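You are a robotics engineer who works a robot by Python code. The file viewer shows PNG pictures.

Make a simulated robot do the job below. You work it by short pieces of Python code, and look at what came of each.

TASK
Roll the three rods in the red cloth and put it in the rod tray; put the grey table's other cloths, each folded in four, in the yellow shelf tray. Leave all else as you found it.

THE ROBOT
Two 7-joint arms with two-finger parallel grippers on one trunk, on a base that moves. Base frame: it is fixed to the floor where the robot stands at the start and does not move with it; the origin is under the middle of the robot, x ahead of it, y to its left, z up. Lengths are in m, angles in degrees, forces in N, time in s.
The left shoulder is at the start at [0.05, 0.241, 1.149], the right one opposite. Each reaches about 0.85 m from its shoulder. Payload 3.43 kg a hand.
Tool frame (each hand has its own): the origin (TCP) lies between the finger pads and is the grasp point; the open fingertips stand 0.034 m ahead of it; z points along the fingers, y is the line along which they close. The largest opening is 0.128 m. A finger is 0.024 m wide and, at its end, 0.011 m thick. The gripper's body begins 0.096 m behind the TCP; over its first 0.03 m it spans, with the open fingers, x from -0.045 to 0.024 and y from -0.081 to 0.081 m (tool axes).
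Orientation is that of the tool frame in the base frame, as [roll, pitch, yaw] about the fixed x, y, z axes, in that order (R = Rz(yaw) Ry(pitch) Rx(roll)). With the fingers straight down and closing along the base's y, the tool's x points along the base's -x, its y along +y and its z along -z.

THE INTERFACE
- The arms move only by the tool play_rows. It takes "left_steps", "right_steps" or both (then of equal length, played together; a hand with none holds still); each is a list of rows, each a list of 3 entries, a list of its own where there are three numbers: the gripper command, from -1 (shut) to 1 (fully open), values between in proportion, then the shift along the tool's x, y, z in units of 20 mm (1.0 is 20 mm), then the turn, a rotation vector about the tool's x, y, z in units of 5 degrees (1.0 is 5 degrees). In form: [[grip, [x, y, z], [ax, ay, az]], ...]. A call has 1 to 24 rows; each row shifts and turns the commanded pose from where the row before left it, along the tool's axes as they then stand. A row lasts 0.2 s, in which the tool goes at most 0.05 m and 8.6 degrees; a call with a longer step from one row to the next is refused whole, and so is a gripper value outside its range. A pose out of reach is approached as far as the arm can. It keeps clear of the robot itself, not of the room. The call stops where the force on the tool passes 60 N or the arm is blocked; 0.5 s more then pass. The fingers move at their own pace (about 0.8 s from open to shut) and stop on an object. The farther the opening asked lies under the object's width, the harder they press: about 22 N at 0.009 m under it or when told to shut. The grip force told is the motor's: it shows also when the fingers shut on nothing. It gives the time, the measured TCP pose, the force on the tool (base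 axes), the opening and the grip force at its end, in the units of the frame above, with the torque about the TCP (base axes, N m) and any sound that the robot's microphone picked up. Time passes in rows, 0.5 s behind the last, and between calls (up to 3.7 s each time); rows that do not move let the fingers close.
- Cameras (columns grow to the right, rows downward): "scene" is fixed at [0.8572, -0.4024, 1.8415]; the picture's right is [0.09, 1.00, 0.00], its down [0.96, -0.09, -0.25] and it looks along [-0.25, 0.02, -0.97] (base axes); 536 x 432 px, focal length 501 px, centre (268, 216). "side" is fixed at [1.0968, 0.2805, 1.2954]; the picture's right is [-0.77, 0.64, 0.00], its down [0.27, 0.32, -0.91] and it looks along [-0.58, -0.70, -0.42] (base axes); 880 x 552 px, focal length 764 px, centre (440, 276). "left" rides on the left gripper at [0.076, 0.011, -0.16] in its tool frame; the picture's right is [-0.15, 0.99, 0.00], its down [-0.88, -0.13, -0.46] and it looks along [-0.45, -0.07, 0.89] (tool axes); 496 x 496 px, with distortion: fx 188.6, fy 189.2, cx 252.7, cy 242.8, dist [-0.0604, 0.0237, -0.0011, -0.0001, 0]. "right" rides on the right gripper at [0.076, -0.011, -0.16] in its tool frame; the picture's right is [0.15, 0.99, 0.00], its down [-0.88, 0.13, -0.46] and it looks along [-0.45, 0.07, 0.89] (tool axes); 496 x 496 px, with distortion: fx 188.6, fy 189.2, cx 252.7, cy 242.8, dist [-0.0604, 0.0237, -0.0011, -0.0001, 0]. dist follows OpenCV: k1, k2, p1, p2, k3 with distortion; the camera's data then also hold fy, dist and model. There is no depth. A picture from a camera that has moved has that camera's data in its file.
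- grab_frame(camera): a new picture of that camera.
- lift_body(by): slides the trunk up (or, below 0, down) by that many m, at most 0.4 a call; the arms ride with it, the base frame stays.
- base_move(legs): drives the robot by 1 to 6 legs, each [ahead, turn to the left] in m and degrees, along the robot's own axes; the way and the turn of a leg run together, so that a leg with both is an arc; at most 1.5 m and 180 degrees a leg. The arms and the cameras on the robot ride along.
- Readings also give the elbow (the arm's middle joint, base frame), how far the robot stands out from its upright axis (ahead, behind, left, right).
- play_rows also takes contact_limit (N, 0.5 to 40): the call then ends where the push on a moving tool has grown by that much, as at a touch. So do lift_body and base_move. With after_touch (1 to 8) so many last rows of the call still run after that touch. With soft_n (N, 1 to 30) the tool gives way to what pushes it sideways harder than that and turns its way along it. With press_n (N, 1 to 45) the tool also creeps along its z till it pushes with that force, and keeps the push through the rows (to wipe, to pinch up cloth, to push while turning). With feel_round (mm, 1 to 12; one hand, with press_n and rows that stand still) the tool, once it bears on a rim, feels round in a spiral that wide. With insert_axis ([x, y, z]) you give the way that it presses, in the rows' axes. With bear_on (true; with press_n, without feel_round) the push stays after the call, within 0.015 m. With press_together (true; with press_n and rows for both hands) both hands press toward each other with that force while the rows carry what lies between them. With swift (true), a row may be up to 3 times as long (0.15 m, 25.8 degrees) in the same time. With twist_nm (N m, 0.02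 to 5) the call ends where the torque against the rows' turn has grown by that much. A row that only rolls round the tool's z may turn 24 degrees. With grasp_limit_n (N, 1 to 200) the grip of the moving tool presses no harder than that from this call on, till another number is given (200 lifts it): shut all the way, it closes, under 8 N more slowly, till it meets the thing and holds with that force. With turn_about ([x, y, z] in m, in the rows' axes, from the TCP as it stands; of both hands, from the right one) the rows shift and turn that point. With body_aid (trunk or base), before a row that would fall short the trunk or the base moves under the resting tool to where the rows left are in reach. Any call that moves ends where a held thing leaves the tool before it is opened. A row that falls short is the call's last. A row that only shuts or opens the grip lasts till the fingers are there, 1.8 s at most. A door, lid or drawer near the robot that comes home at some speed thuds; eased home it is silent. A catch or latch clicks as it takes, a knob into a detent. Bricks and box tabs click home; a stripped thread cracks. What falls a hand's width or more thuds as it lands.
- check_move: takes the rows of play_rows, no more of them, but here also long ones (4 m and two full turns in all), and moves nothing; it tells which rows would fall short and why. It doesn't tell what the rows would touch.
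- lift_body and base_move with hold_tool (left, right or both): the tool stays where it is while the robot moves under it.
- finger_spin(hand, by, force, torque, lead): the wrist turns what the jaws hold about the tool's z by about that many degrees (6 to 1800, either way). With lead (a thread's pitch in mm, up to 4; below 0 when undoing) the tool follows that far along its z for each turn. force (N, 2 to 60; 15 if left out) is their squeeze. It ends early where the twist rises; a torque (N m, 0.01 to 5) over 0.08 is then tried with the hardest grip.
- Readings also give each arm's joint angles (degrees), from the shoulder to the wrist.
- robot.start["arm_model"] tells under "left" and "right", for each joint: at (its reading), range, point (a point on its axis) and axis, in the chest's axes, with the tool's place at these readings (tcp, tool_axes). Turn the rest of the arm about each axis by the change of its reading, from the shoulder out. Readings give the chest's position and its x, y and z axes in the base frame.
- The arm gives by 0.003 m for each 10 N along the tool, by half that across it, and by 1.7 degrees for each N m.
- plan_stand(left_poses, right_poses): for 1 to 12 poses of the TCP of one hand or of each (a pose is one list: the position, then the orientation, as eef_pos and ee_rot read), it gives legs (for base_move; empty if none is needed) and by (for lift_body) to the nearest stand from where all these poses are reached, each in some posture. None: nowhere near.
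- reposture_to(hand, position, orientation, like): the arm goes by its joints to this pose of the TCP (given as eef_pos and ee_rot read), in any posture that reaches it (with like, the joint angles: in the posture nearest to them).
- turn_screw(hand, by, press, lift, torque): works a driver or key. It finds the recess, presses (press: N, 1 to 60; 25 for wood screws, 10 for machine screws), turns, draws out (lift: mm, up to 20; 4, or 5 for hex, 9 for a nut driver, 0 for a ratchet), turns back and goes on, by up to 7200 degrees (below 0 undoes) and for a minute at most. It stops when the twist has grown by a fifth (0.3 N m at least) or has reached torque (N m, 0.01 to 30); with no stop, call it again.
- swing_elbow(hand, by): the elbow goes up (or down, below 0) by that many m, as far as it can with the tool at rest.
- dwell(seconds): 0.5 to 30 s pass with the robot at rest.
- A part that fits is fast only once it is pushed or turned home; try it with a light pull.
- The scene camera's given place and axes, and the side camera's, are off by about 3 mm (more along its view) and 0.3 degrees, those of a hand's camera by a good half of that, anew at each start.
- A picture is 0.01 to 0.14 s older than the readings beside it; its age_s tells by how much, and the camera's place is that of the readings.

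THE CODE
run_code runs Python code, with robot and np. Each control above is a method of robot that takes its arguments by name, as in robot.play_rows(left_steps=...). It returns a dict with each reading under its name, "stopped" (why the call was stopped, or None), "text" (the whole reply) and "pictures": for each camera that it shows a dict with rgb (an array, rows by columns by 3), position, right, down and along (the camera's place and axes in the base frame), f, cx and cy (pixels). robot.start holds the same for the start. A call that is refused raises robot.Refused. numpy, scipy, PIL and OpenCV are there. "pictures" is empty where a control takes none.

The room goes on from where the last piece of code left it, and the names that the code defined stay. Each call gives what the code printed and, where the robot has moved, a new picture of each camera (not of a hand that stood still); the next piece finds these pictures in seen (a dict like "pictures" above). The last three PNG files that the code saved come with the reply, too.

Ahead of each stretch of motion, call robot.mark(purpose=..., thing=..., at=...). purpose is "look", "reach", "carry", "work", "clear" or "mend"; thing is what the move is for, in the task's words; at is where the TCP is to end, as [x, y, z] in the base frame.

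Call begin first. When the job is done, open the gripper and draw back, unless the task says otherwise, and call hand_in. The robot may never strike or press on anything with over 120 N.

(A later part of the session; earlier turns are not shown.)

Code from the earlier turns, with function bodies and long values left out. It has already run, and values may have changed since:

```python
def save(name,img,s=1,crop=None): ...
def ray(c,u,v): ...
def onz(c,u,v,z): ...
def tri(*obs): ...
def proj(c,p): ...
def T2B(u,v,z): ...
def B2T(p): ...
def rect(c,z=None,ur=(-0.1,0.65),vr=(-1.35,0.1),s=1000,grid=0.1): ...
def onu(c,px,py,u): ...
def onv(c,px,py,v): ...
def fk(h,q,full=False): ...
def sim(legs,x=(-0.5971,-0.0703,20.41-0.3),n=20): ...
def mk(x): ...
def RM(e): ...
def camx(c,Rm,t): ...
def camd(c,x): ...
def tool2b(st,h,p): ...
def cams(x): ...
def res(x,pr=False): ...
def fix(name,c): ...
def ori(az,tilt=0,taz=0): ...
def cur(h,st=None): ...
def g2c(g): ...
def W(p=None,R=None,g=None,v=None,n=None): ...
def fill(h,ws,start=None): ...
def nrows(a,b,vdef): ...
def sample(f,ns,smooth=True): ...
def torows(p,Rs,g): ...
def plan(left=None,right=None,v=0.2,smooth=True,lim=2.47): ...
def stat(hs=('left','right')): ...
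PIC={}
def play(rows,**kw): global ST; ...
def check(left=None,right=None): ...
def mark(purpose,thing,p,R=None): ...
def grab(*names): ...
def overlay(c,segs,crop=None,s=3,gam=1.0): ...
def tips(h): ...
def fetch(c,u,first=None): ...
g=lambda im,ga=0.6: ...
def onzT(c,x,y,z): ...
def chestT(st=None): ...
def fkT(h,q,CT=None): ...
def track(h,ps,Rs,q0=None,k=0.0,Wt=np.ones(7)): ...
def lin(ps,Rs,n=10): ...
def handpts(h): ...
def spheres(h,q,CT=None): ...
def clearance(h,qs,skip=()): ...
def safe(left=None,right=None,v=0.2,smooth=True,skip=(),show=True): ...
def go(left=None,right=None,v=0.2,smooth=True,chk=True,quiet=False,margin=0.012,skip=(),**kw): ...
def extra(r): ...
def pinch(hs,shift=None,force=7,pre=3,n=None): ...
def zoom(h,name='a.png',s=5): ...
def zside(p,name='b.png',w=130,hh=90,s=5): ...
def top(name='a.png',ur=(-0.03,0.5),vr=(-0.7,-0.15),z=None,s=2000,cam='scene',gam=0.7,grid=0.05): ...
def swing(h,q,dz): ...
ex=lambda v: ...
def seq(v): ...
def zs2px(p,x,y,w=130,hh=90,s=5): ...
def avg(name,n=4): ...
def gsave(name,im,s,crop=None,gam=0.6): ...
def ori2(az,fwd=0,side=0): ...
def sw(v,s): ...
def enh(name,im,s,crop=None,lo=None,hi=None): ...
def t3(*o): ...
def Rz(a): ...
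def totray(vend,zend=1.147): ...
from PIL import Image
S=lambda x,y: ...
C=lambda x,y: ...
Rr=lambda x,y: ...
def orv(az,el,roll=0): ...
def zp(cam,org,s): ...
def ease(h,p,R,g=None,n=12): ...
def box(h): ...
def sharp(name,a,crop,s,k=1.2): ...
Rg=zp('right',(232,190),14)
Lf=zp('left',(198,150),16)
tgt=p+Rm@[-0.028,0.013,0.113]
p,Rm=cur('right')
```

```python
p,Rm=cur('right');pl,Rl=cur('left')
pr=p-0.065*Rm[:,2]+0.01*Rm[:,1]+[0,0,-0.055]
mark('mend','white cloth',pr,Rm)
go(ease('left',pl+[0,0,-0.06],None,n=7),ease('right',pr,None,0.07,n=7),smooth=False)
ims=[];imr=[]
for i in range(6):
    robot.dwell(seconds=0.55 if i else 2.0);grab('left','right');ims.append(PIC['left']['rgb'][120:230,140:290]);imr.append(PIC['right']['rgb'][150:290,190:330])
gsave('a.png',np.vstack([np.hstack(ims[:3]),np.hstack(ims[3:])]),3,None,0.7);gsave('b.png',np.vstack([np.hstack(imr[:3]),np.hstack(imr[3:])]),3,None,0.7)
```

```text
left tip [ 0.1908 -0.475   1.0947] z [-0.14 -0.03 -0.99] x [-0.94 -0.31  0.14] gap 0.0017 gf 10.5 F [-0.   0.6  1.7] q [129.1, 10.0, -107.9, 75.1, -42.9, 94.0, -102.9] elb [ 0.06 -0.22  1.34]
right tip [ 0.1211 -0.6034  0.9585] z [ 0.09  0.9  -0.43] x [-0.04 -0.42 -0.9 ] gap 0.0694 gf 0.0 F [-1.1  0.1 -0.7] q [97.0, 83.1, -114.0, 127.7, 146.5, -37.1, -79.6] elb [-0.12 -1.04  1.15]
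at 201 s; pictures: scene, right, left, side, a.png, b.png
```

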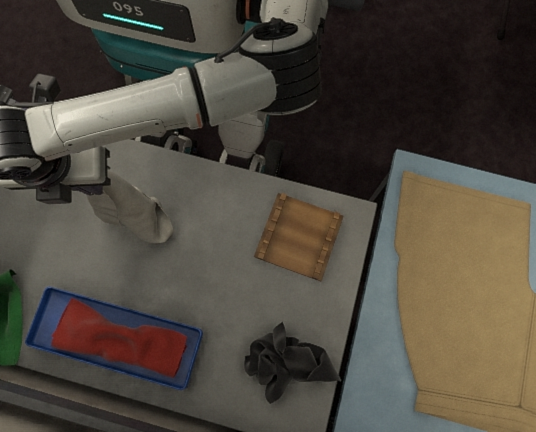

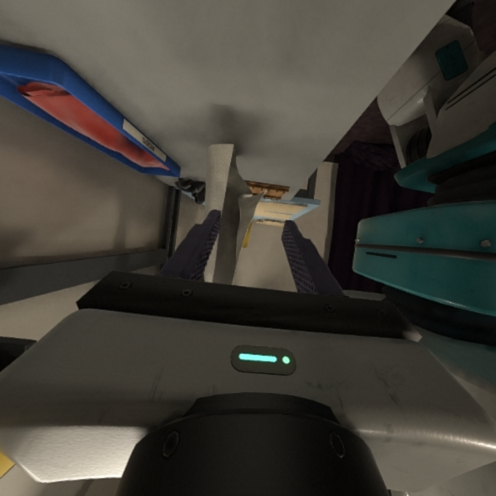

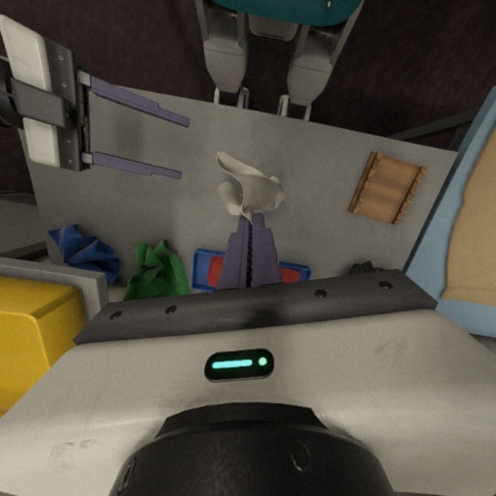

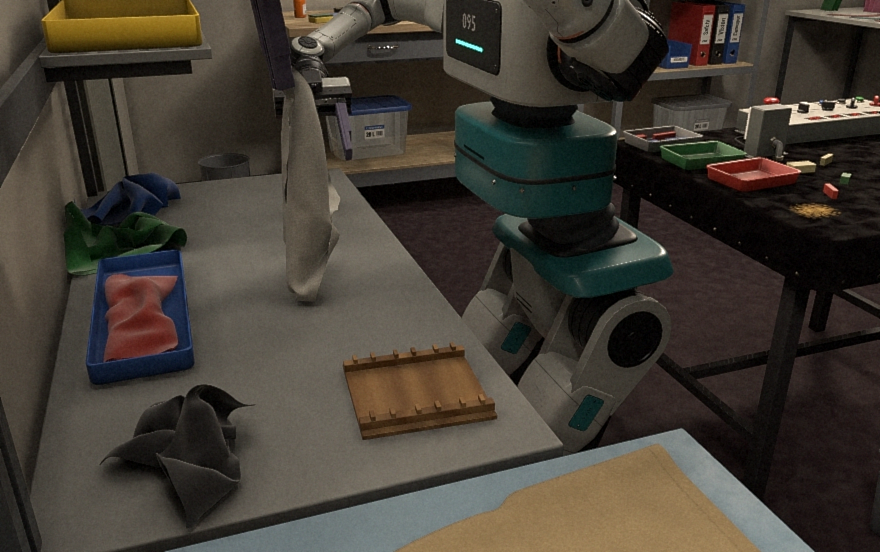

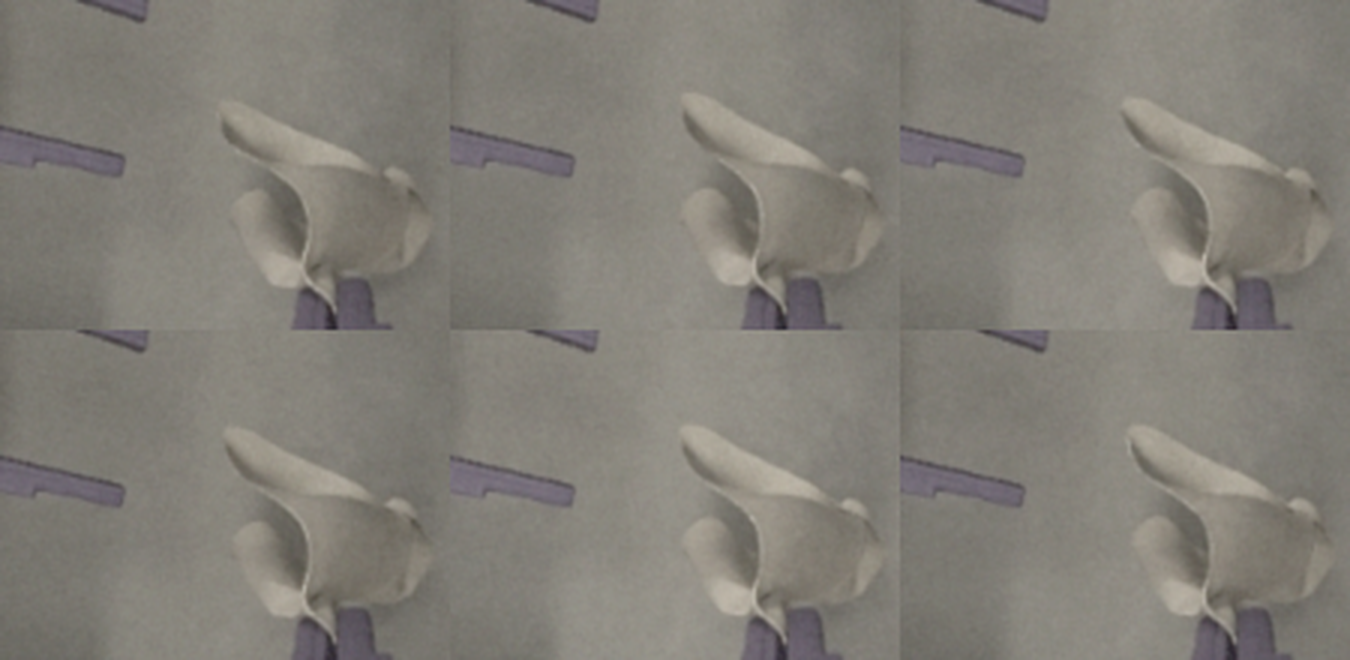

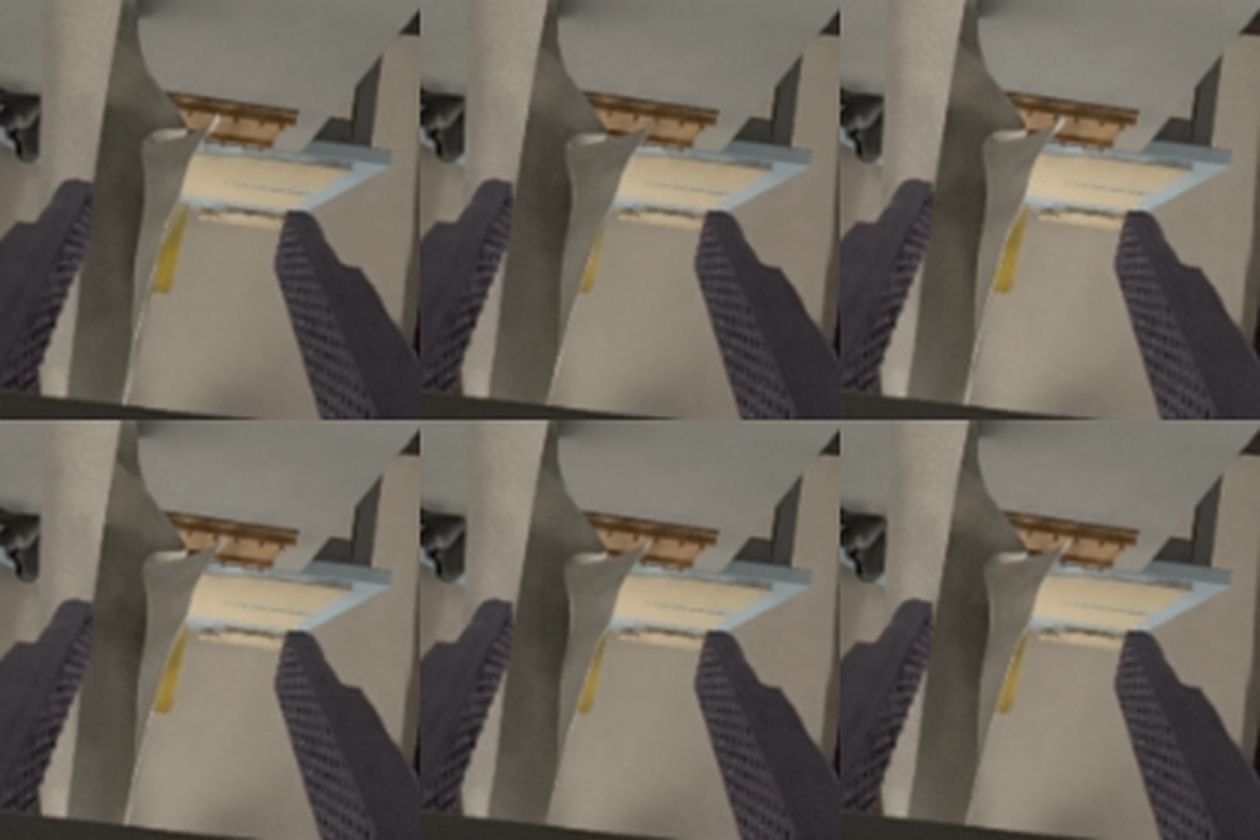

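```python
avg('left',5);avg('right',5)
sharp('b.png',PIC['right']['rgb'],(225,175,285,260),12,0.8);sharp('c.png',PIC['left']['rgb'],(205,140,270,200),15,0.8)
```

```text
at 201 s; pictures: b.png, c.png
```

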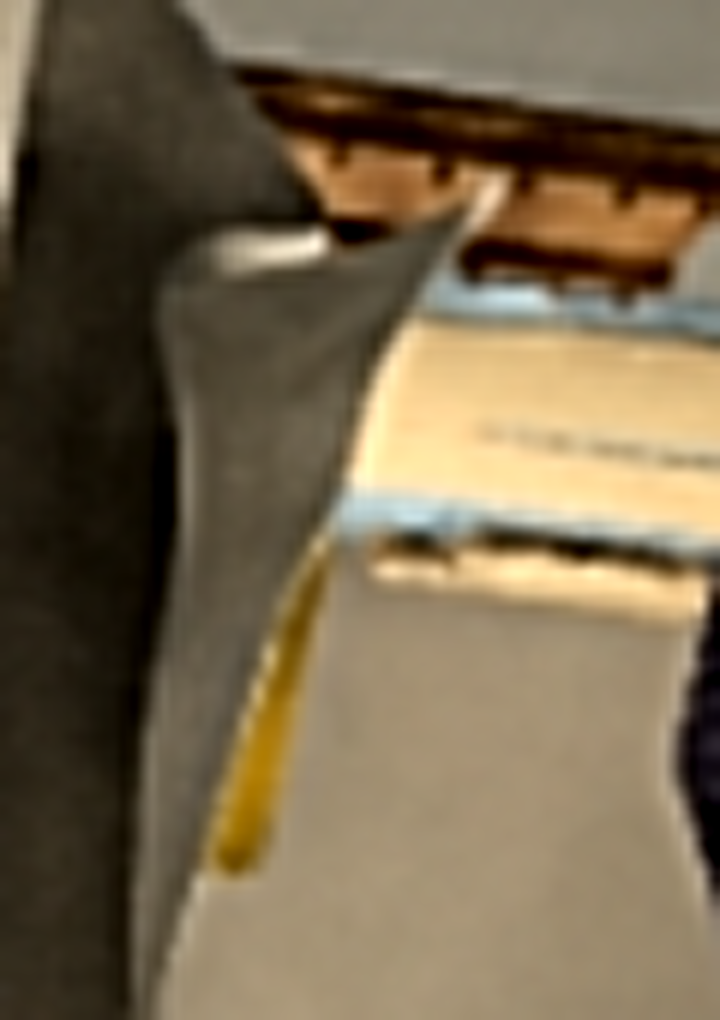

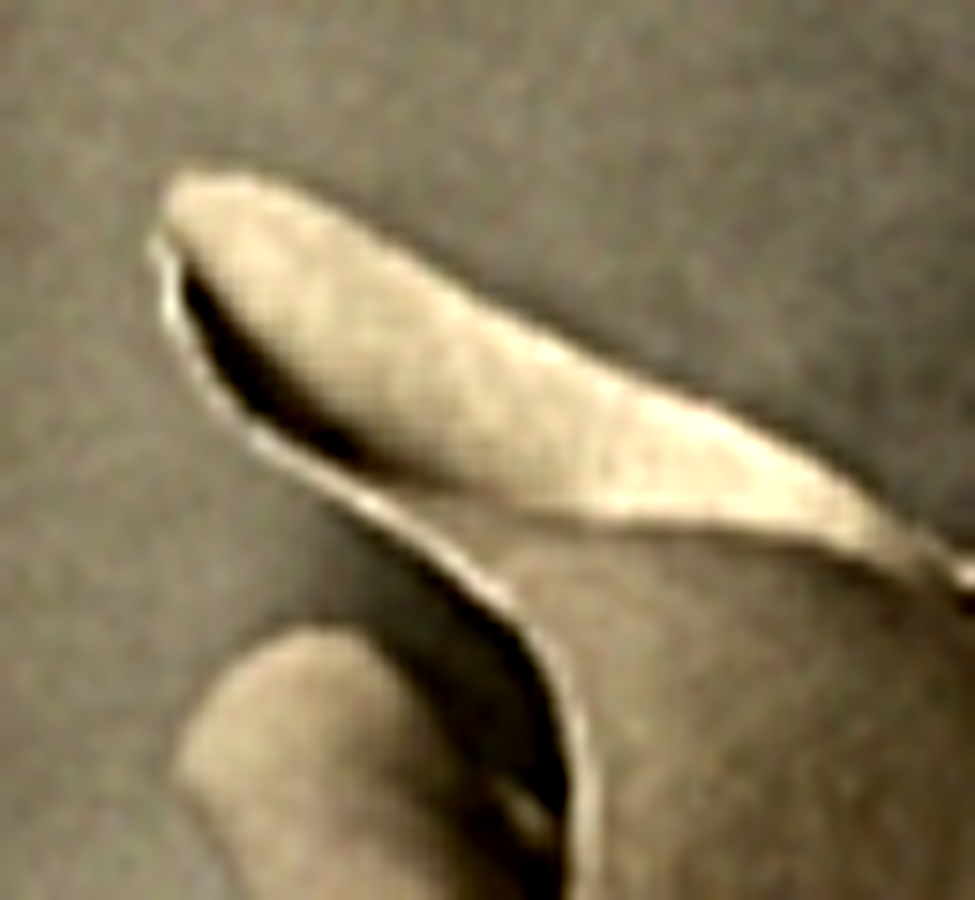

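```python
Rg=zp('right',(225,175),12);Lf=zp('left',(205,140),15);p,Rm=cur('right')
def match(a,curve,cam):
    "best point on a polyline (zoom coords of cam) for the observation a"
    c=np.array(curve,float);best=None
    for i in range(len(c)-1):
        for t in np.linspace(0,1,12):
            q=c[i]*(1-t)+c[i+1]*t;T,e=t3(a,cam(*q))
            if best is None or e<best[1]: best=(T,e,q.round())
    return best
AB=[(240,178),(180,182),(158,245),(175,320),(240,430),(370,505),(510,605),(575,720)]
for a in [(510,172),(460,240),(400,340),(345,490),(270,650),(190,890)]:
    T,e,q=match(Rg(*a),AB,Lf);print(a,q,T,e,(Rm.T@(T-p)).round(4))
for a,b in [((510,172),(240,178)),((510,172),(300,195)),((510,172),(180,182))]:
    T,e=t3(Rg(*a),Lf(*b));print(a,b,T,e,(Rm.T@(T-p)).round(4))
segs=[[B2T(o+d*t) for o,d in [ray(PIC['right'],*Rg(*a)[1:])] for t in np.arange(0.24,0.36,0.01)] for a in [(510,172),(400,340),(300,270),(165,300)]]
Image.fromarray(overlay(PIC['left'],segs,crop=(190,135,270,205),s=13,gam=0.8)).save('a.png')
```

```text
(510, 172) [240. 178.] [ 0.1086 -0.5524  0.9037] 0.0003 [0.0286 0.0175 0.0681]
(460, 240) [176. 193.] [ 0.1128 -0.5582  0.9134] 0.0001 [0.0221 0.0127 0.0591]
(400, 340) [162. 234.] [ 0.1182 -0.557   0.925 ] 0.0001 [0.0108 0.0075 0.0557]
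(345, 490) [161. 259.] [ 0.1222 -0.5533  0.942 ] 0.0 [-0.0063  0.004   0.0523]
(270, 650) [173. 313.] [ 0.1286 -0.5474  0.9608] 0.0001 [-0.0261 -0.0018  0.0501]
(190, 890) [210. 380.] [ 0.1354 -0.5369  0.9905] 0.0 [-0.0577 -0.0074  0.0475]
(510, 172) (240, 178) [ 0.1086 -0.5524  0.9037] 0.0003 [0.0286 0.0175 0.0681]
(510, 172) (300, 195) [ 0.1089 -0.545   0.9017] 0.0006 [0.0273 0.018  0.0756]
(510, 172) (180, 182) [ 0.1095 -0.5595  0.9055] 0.0012 [0.03   0.0159 0.061 ]
at 201 s; pictures: a.png
```

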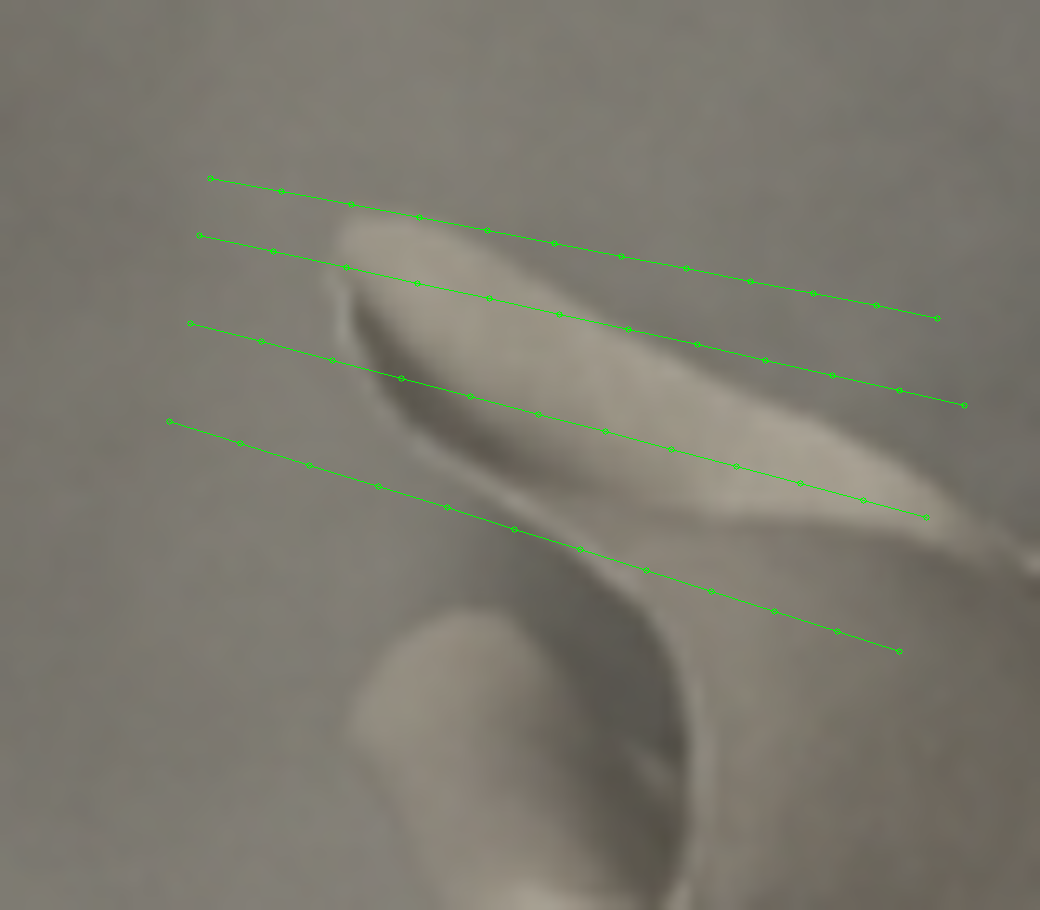

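```python
p,Rm=cur('right')
zn=Rm@np.array([0,-0.27,0.96]);zn/=np.linalg.norm(zn);xn=Rm@np.array([1,0.22,0.05]);xn-=zn*(xn@zn);xn/=np.linalg.norm(xn);Rn=np.c_[xn,np.cross(zn,xn),zn]
tgt=p+Rm@[0.015,0.002,0.085];print(tgt,zn.round(2),xn.round(2))
mark('mend','white cloth',tgt,Rn)
go(None,[W(tgt-0.042*zn,Rn,0.06,v=0.1),W(tgt,None,0.055,v=0.07)])
grab('left','right');gsave('a.png',PIC['right']['rgb'],7,(190,150,320,300),0.7);gsave('c.png',PIC['left']['rgb'],9,(160,110,290,220),0.7)
```

```text
[ 0.1262 -0.533   0.9088] [ 0.36  0.84 -0.41] [-0.25 -0.34 -0.91]
right tip [ 0.126  -0.5328  0.9093] z [ 0.36  0.84 -0.41] x [-0.25 -0.33 -0.91] gap 0.0563 gf 0.0 F [-2.4  0.2  0.6] q [5.7, 61.7, -32.3, 140.2, 67.5, -31.8, -10.3] elb [-0.14 -1.01  1.  ]
at 205 s; pictures: scene, right, side, a.png, c.png
```

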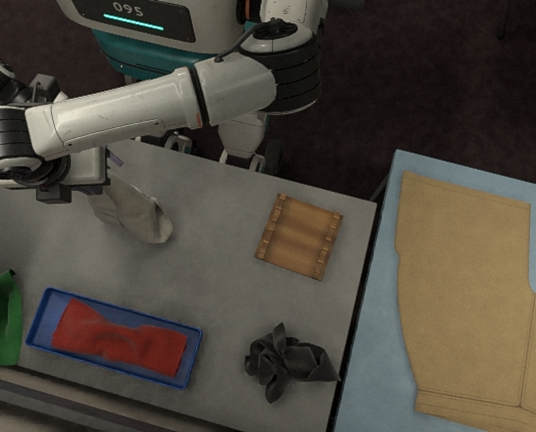

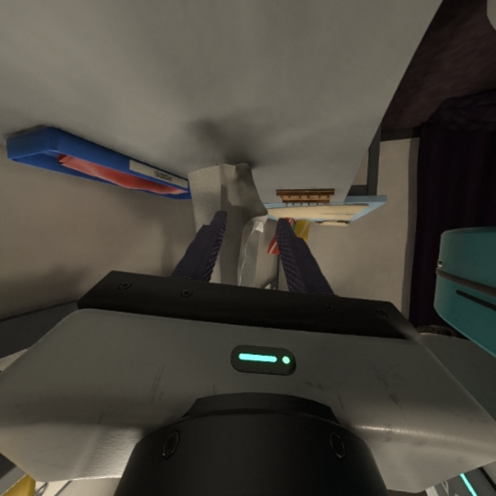

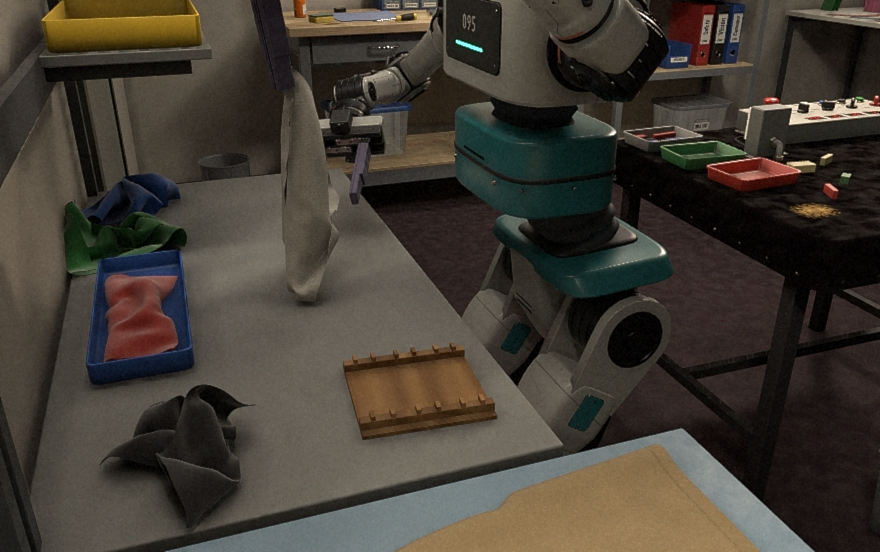

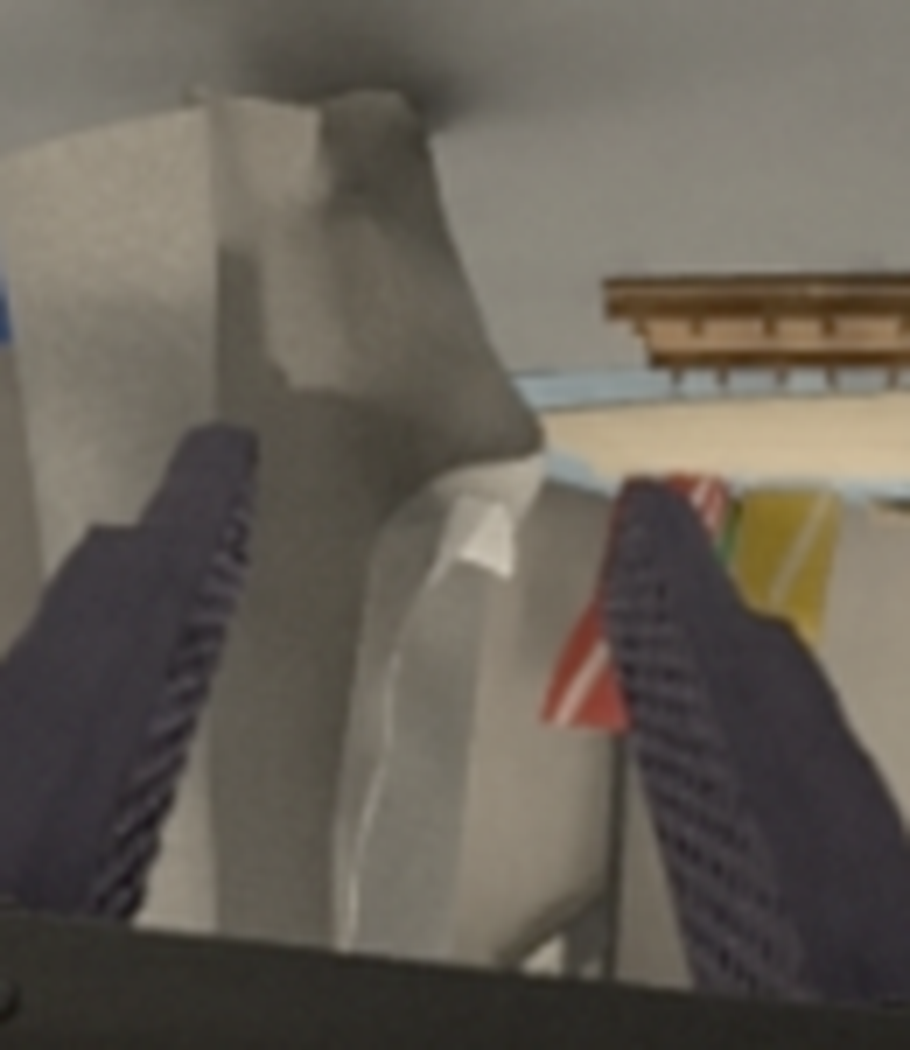

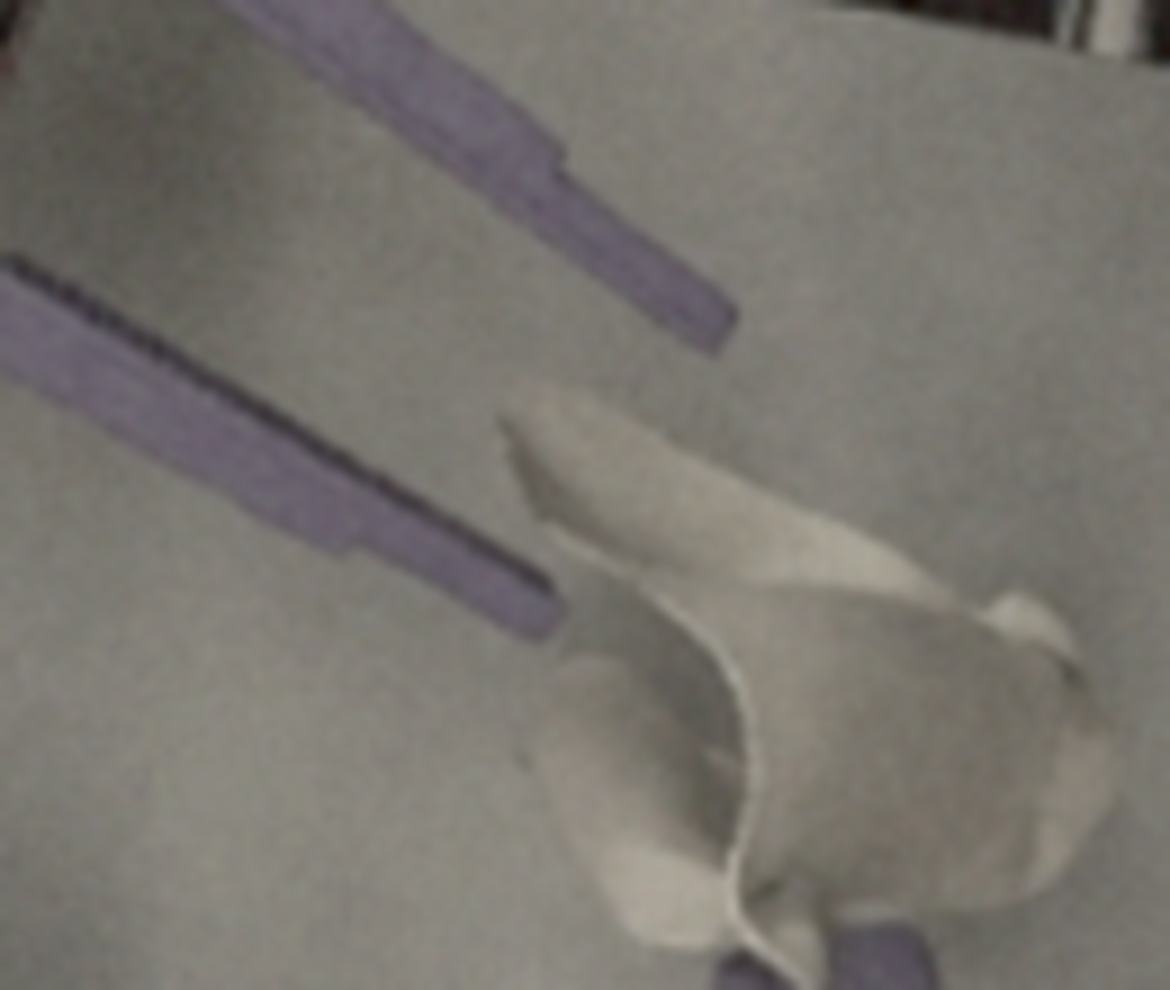

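```python
p,Rm=cur('right')
go(None,[W(p+0.003*Rm[:,2],None,0.02,n=2),W(None,None,0.0,n=1)],smooth=False)
grab('left','right');gsave('a.png',PIC['right']['rgb'],7,(190,150,320,300),0.7);gsave('c.png',PIC['left']['rgb'],9,(160,110,290,220),0.7)
```

```text
right tip [ 0.1273 -0.5303  0.9077] z [ 0.36  0.84 -0.41] x [-0.25 -0.34 -0.91] gap 0.0017 gf 22.7 F [-2.1  1.1 -0.1] q [6.1, 60.7, -32.7, 139.9, 66.7, -32.4, -10.1] elb [-0.14 -1.    0.99]
at 207 s; pictures: scene, right, side, a.png, c.png
```

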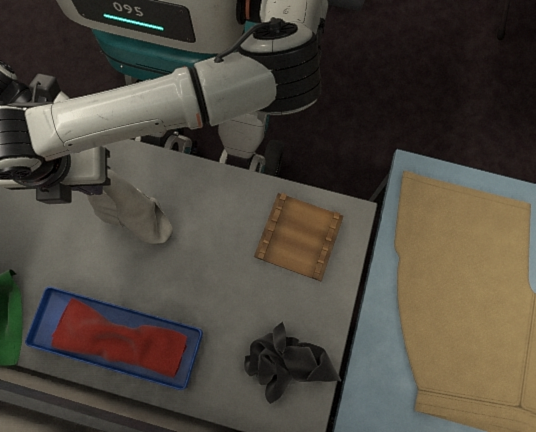

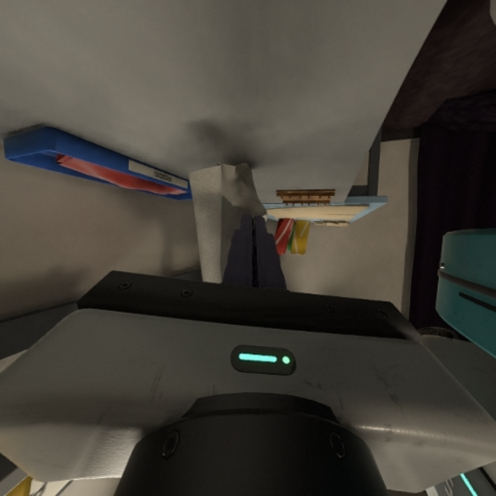

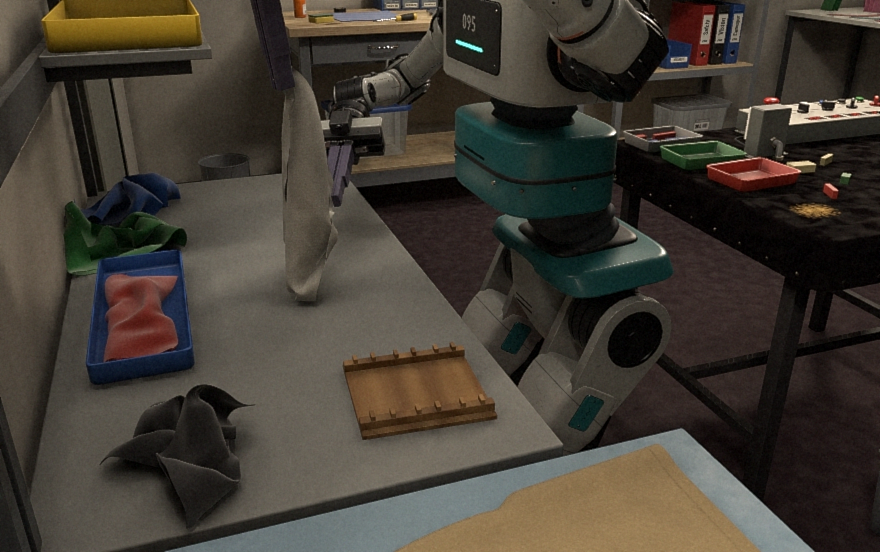

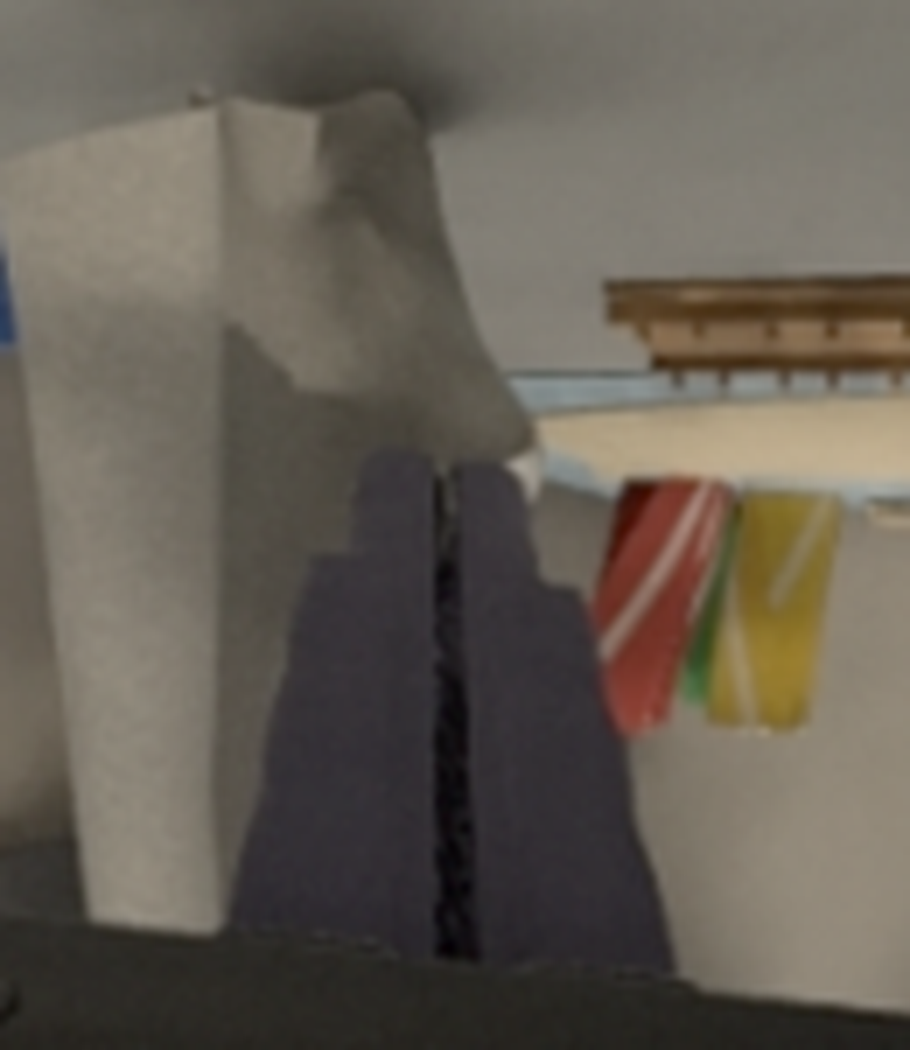

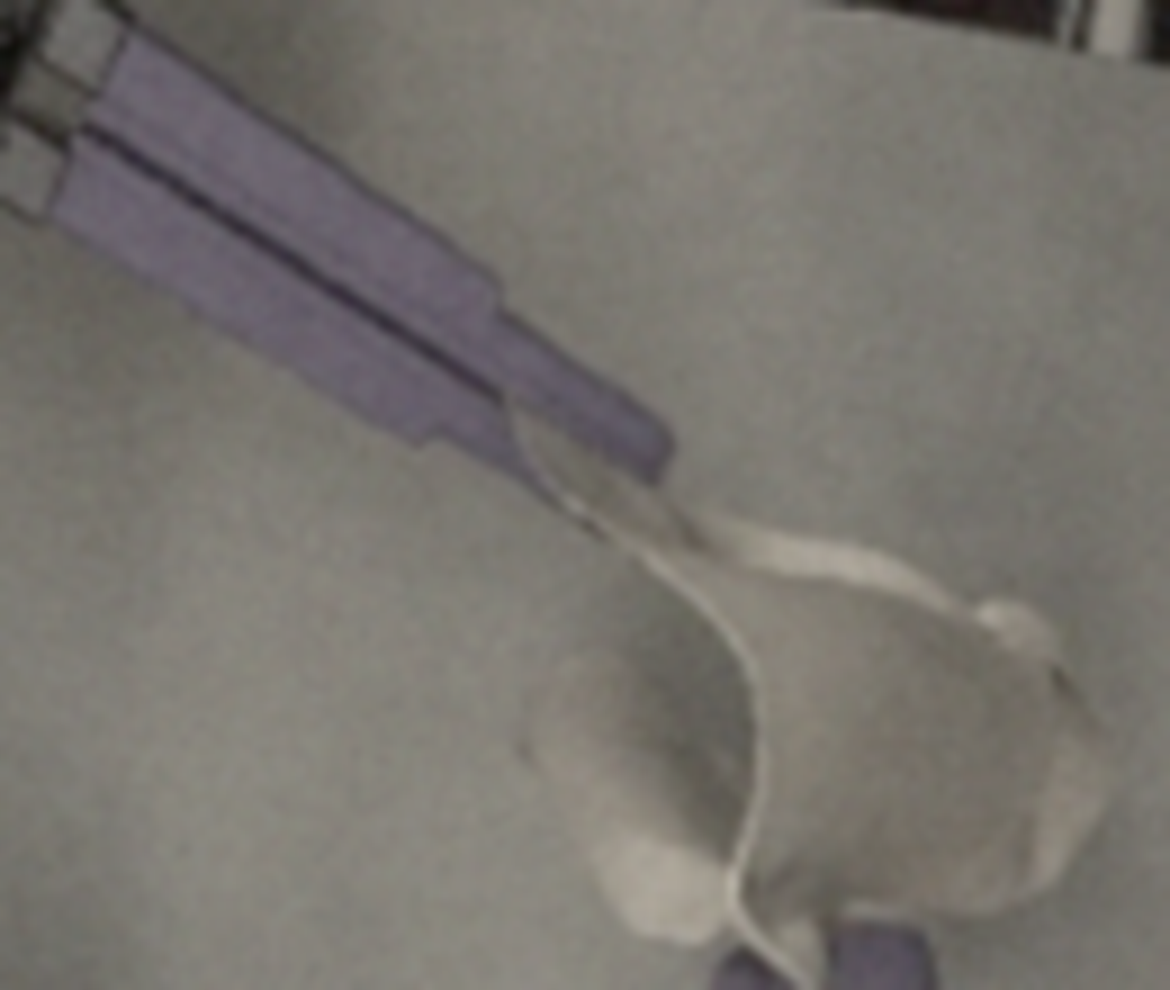

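```python
RLf=ori2(-90,0,10);RRf=ori2(-90,0,12)
L=ease('left',(0.095,-0.345,1.09),RLf,n=14);Rw=ease('right',(0.095,-0.58,1.09),RRf,n=14)
safe(L,Rw,smooth=False);mark('work','white cloth',Rw[-1]['p'],Rw[-1]['R'])
go(L,Rw,smooth=False)
robot.dwell(seconds=1.5);grab('left','right','side','scene')
gsave('a.png',PIC['side']['rgb'],3,(240,30,520,350),0.7);gsave('b.png',PIC['scene']['rgb'],4,(0,90,260,290),0.7);gsave('c.png',PIC['left']['rgb'],4,(130,20,380,280),0.7)
```

```text
left 18 rows; end q [ 153.   27. -120.  112.  -42.   88.  -26.] elbow [-0.05 -0.13  1.4 ] {}
right 18 rows; end q [  91.   29.  -48.  116.  112. -115.    6.] elbow [ 0.1  -0.87  1.17] {}
left tip [ 0.0952 -0.3446  1.089 ] z [ 0.01  0.17 -0.99] x [ 0.   -0.99 -0.17] gap 0.0017 gf 10.8 F [-0.5 -2.3 -1. ] q [149.5, 28.7, -116.3, 113.0, -44.4, 89.5, -22.9] elb [-0.04 -0.12  1.39]
right tip [ 0.0953 -0.5795  1.0908] z [-0.    0.2  -0.98] x [-0.   -0.98 -0.2 ] gap 0.0017 gf 21.9 F [-0.1 -0.5 -1.3] q [99.4, 34.2, -58.4, 115.9, 115.7, -106.6, 1.4] elb [ 0.09 -0.89  1.2 ]
at 213 s; pictures: scene, right, left, side, a.png, b.png, c.png
```

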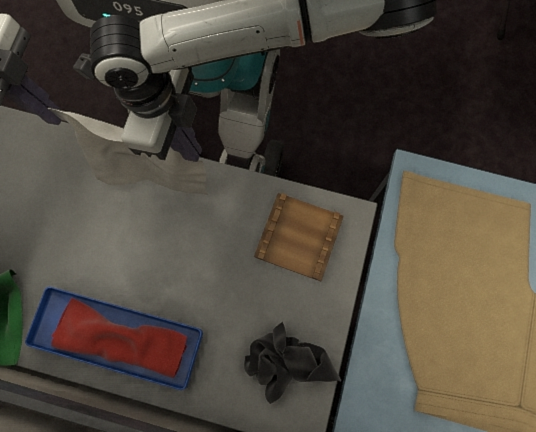

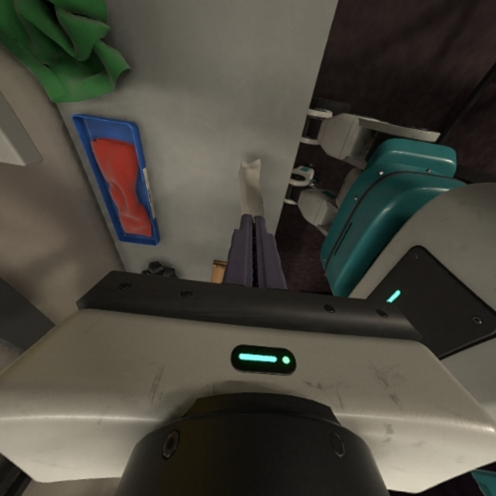

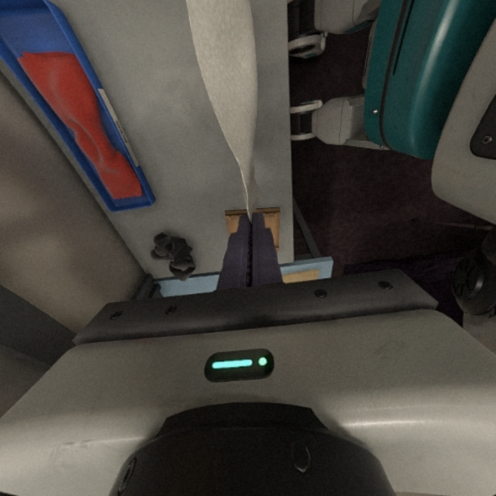

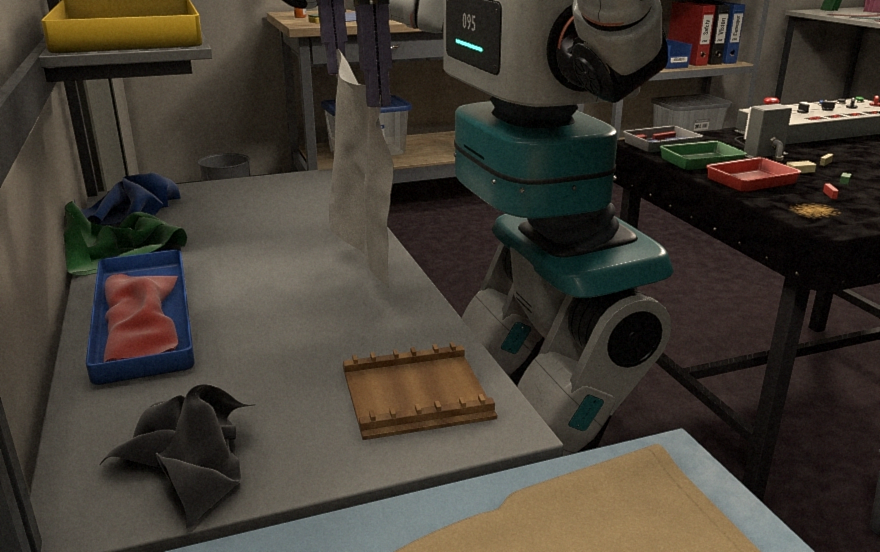

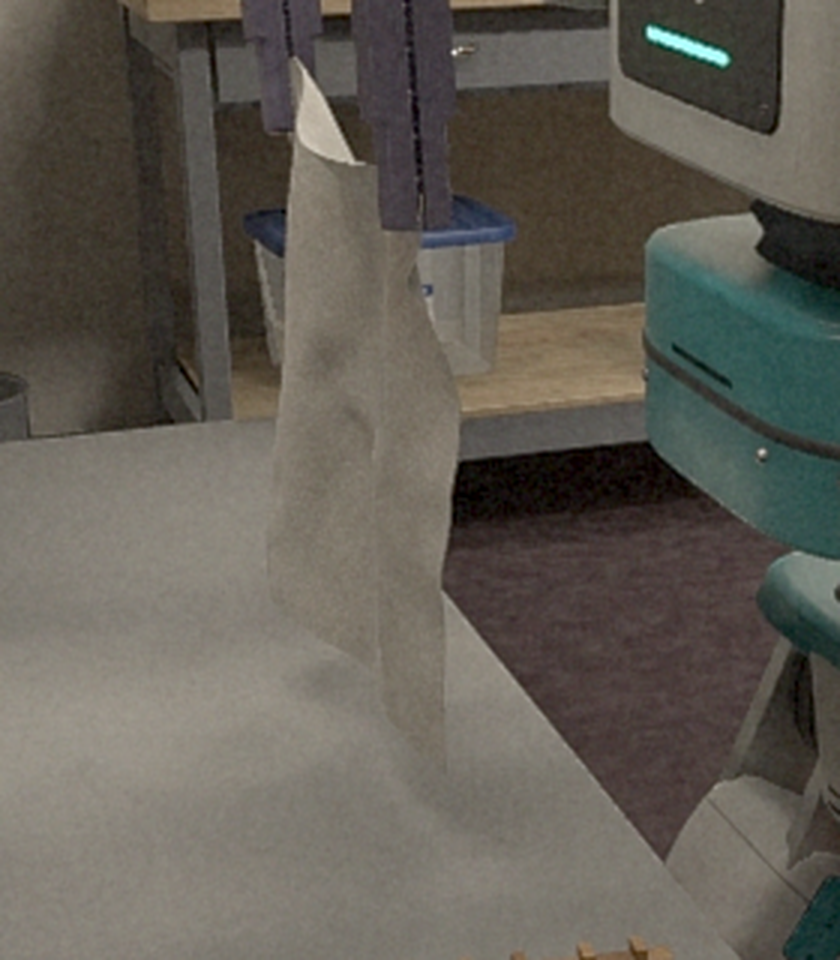

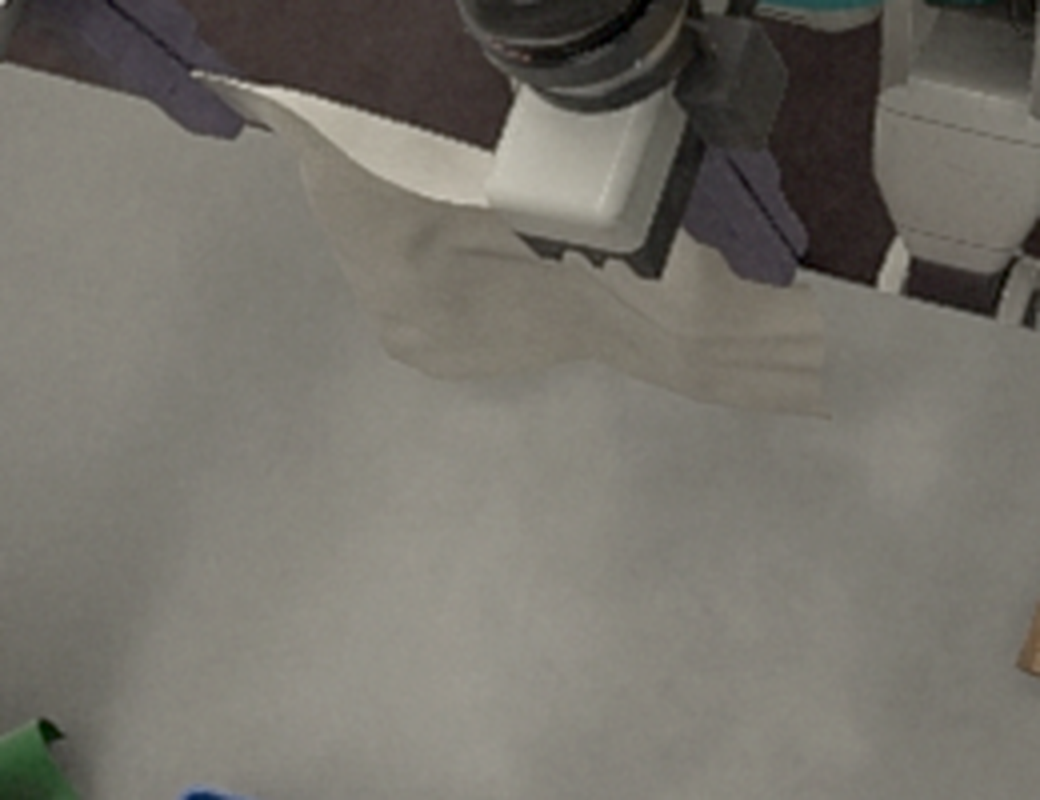

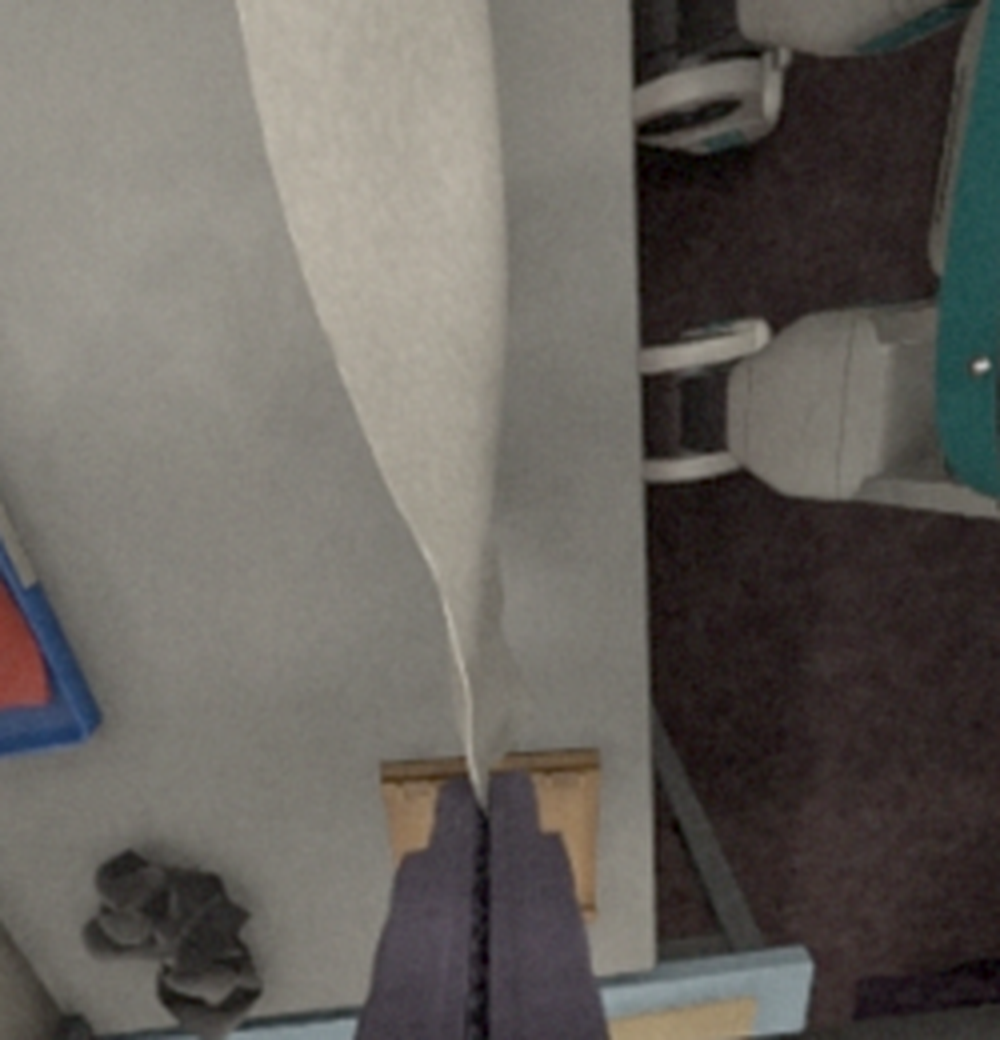

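```python
def two(pts,vc,w,sl=10,sr=8,g=None,v=None):
    "pts: (u,z,fwd[,vc]) for both hands, w apart"
    L=[];Rw=[]
    for q in pts:
        c=q[3] if len(q)>3 else vc
        L.append(W((q[0],c+w/2,q[1]),ori2(-90,q[2],sl),g,v));Rw.append(W((q[0],c-w/2,q[1]),ori2(-90,q[2],sr),g,v))
    return L,Rw
L,Rw=two([(0.085,1.078,0,-0.435),(0.095,1.05,2),(0.135,1.01,6),(0.185,0.962,12),(0.222,0.928,18)],-0.415,0.243,8,5)
safe(L,Rw,v=0.1);check(L,Rw)
L2,R2=two([(0.19,0.905,19),(0.15,0.878,20),(0.122,0.845,20),(0.115,0.815,20),(0.07,0.815,12)],-0.415,0.243,8,5)
safe(L+L2,Rw+R2,v=0.1,skip=('table',));check(L+L2,Rw+R2)
```

```text
left 14 rows; end q [ 130.   36. -130.  121.  -89.   66.  -11.] elbow [ 0.02 -0.09  1.31] {}
right 14 rows; end q [ 87.  27. -80. 114.  73. -93.  -4.] elbow [ 0.11 -0.86  1.14] {'shelf': (0.059, 13, 'hand')}
every row is in reach
left 27 rows; end q [ 115.   35. -136.  144. -113.   67.   20.] elbow [ 0.06 -0.09  1.25] {}
right 27 rows; end q [ 71.  25. -91. 135.  58. -94.  18.] elbow [ 0.1  -0.85  1.06] {'shelf': (0.058, 12, 'hand')}
every row is in reach
at 213 s; pictures: scene, side
```

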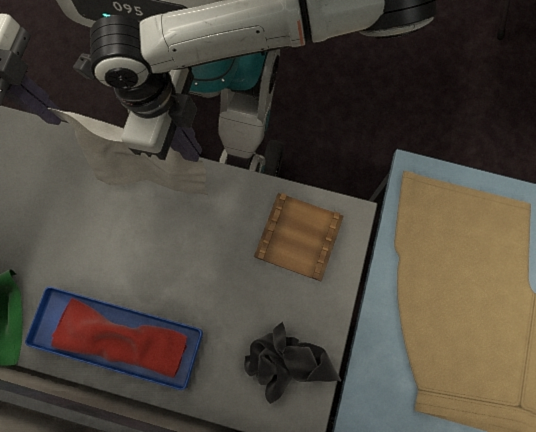

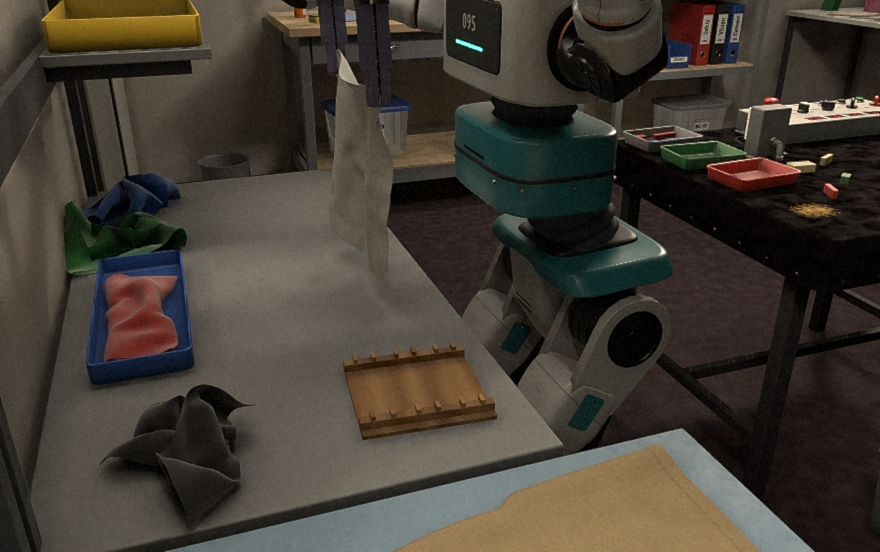

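```python
L,Rw=two([(0.085,1.075,0,-0.435),(0.095,1.05,2),(0.14,1.022,6),(0.19,0.972,12),(0.226,0.928,18)],-0.415,0.243,8,5)
mark('work','white cloth',Rw[-1]['p'],Rw[-1]['R'])
go(L,Rw,v=0.09)
grab('left','right','side','scene')
gsave('a.png',avg('side',3),4,(230,130,500,380),0.7);top('b.png',ur=(0,0.35),vr=(-0.65,-0.2),s=2200);gsave('c.png',avg('left',3),3,(130,0,460,300),0.7)
```

```text
left tip [ 0.2252 -0.2944  0.9274] z [ 0.3   0.14 -0.94] x [ 0.04 -0.99 -0.13] gap 0.0017 gf 10.0 F [-0.7 -0.8 -1.1] q [127.3, 36.6, -126.6, 120.0, -89.6, 68.9, -12.2] elb [ 0.03 -0.08  1.3 ]
right tip [ 0.2267 -0.5361  0.9279] z [ 0.3   0.09 -0.95] x [ 0.03 -1.   -0.08] gap 0.0017 gf 21.9 F [-1.1 -0.2 -0.2] q [93.7, 27.1, -87.4, 113.0, 77.2, -86.5, -3.9] elb [ 0.11 -0.86  1.17]
at 216 s; pictures: scene, right, left, side, a.png, b.png, c.png
```

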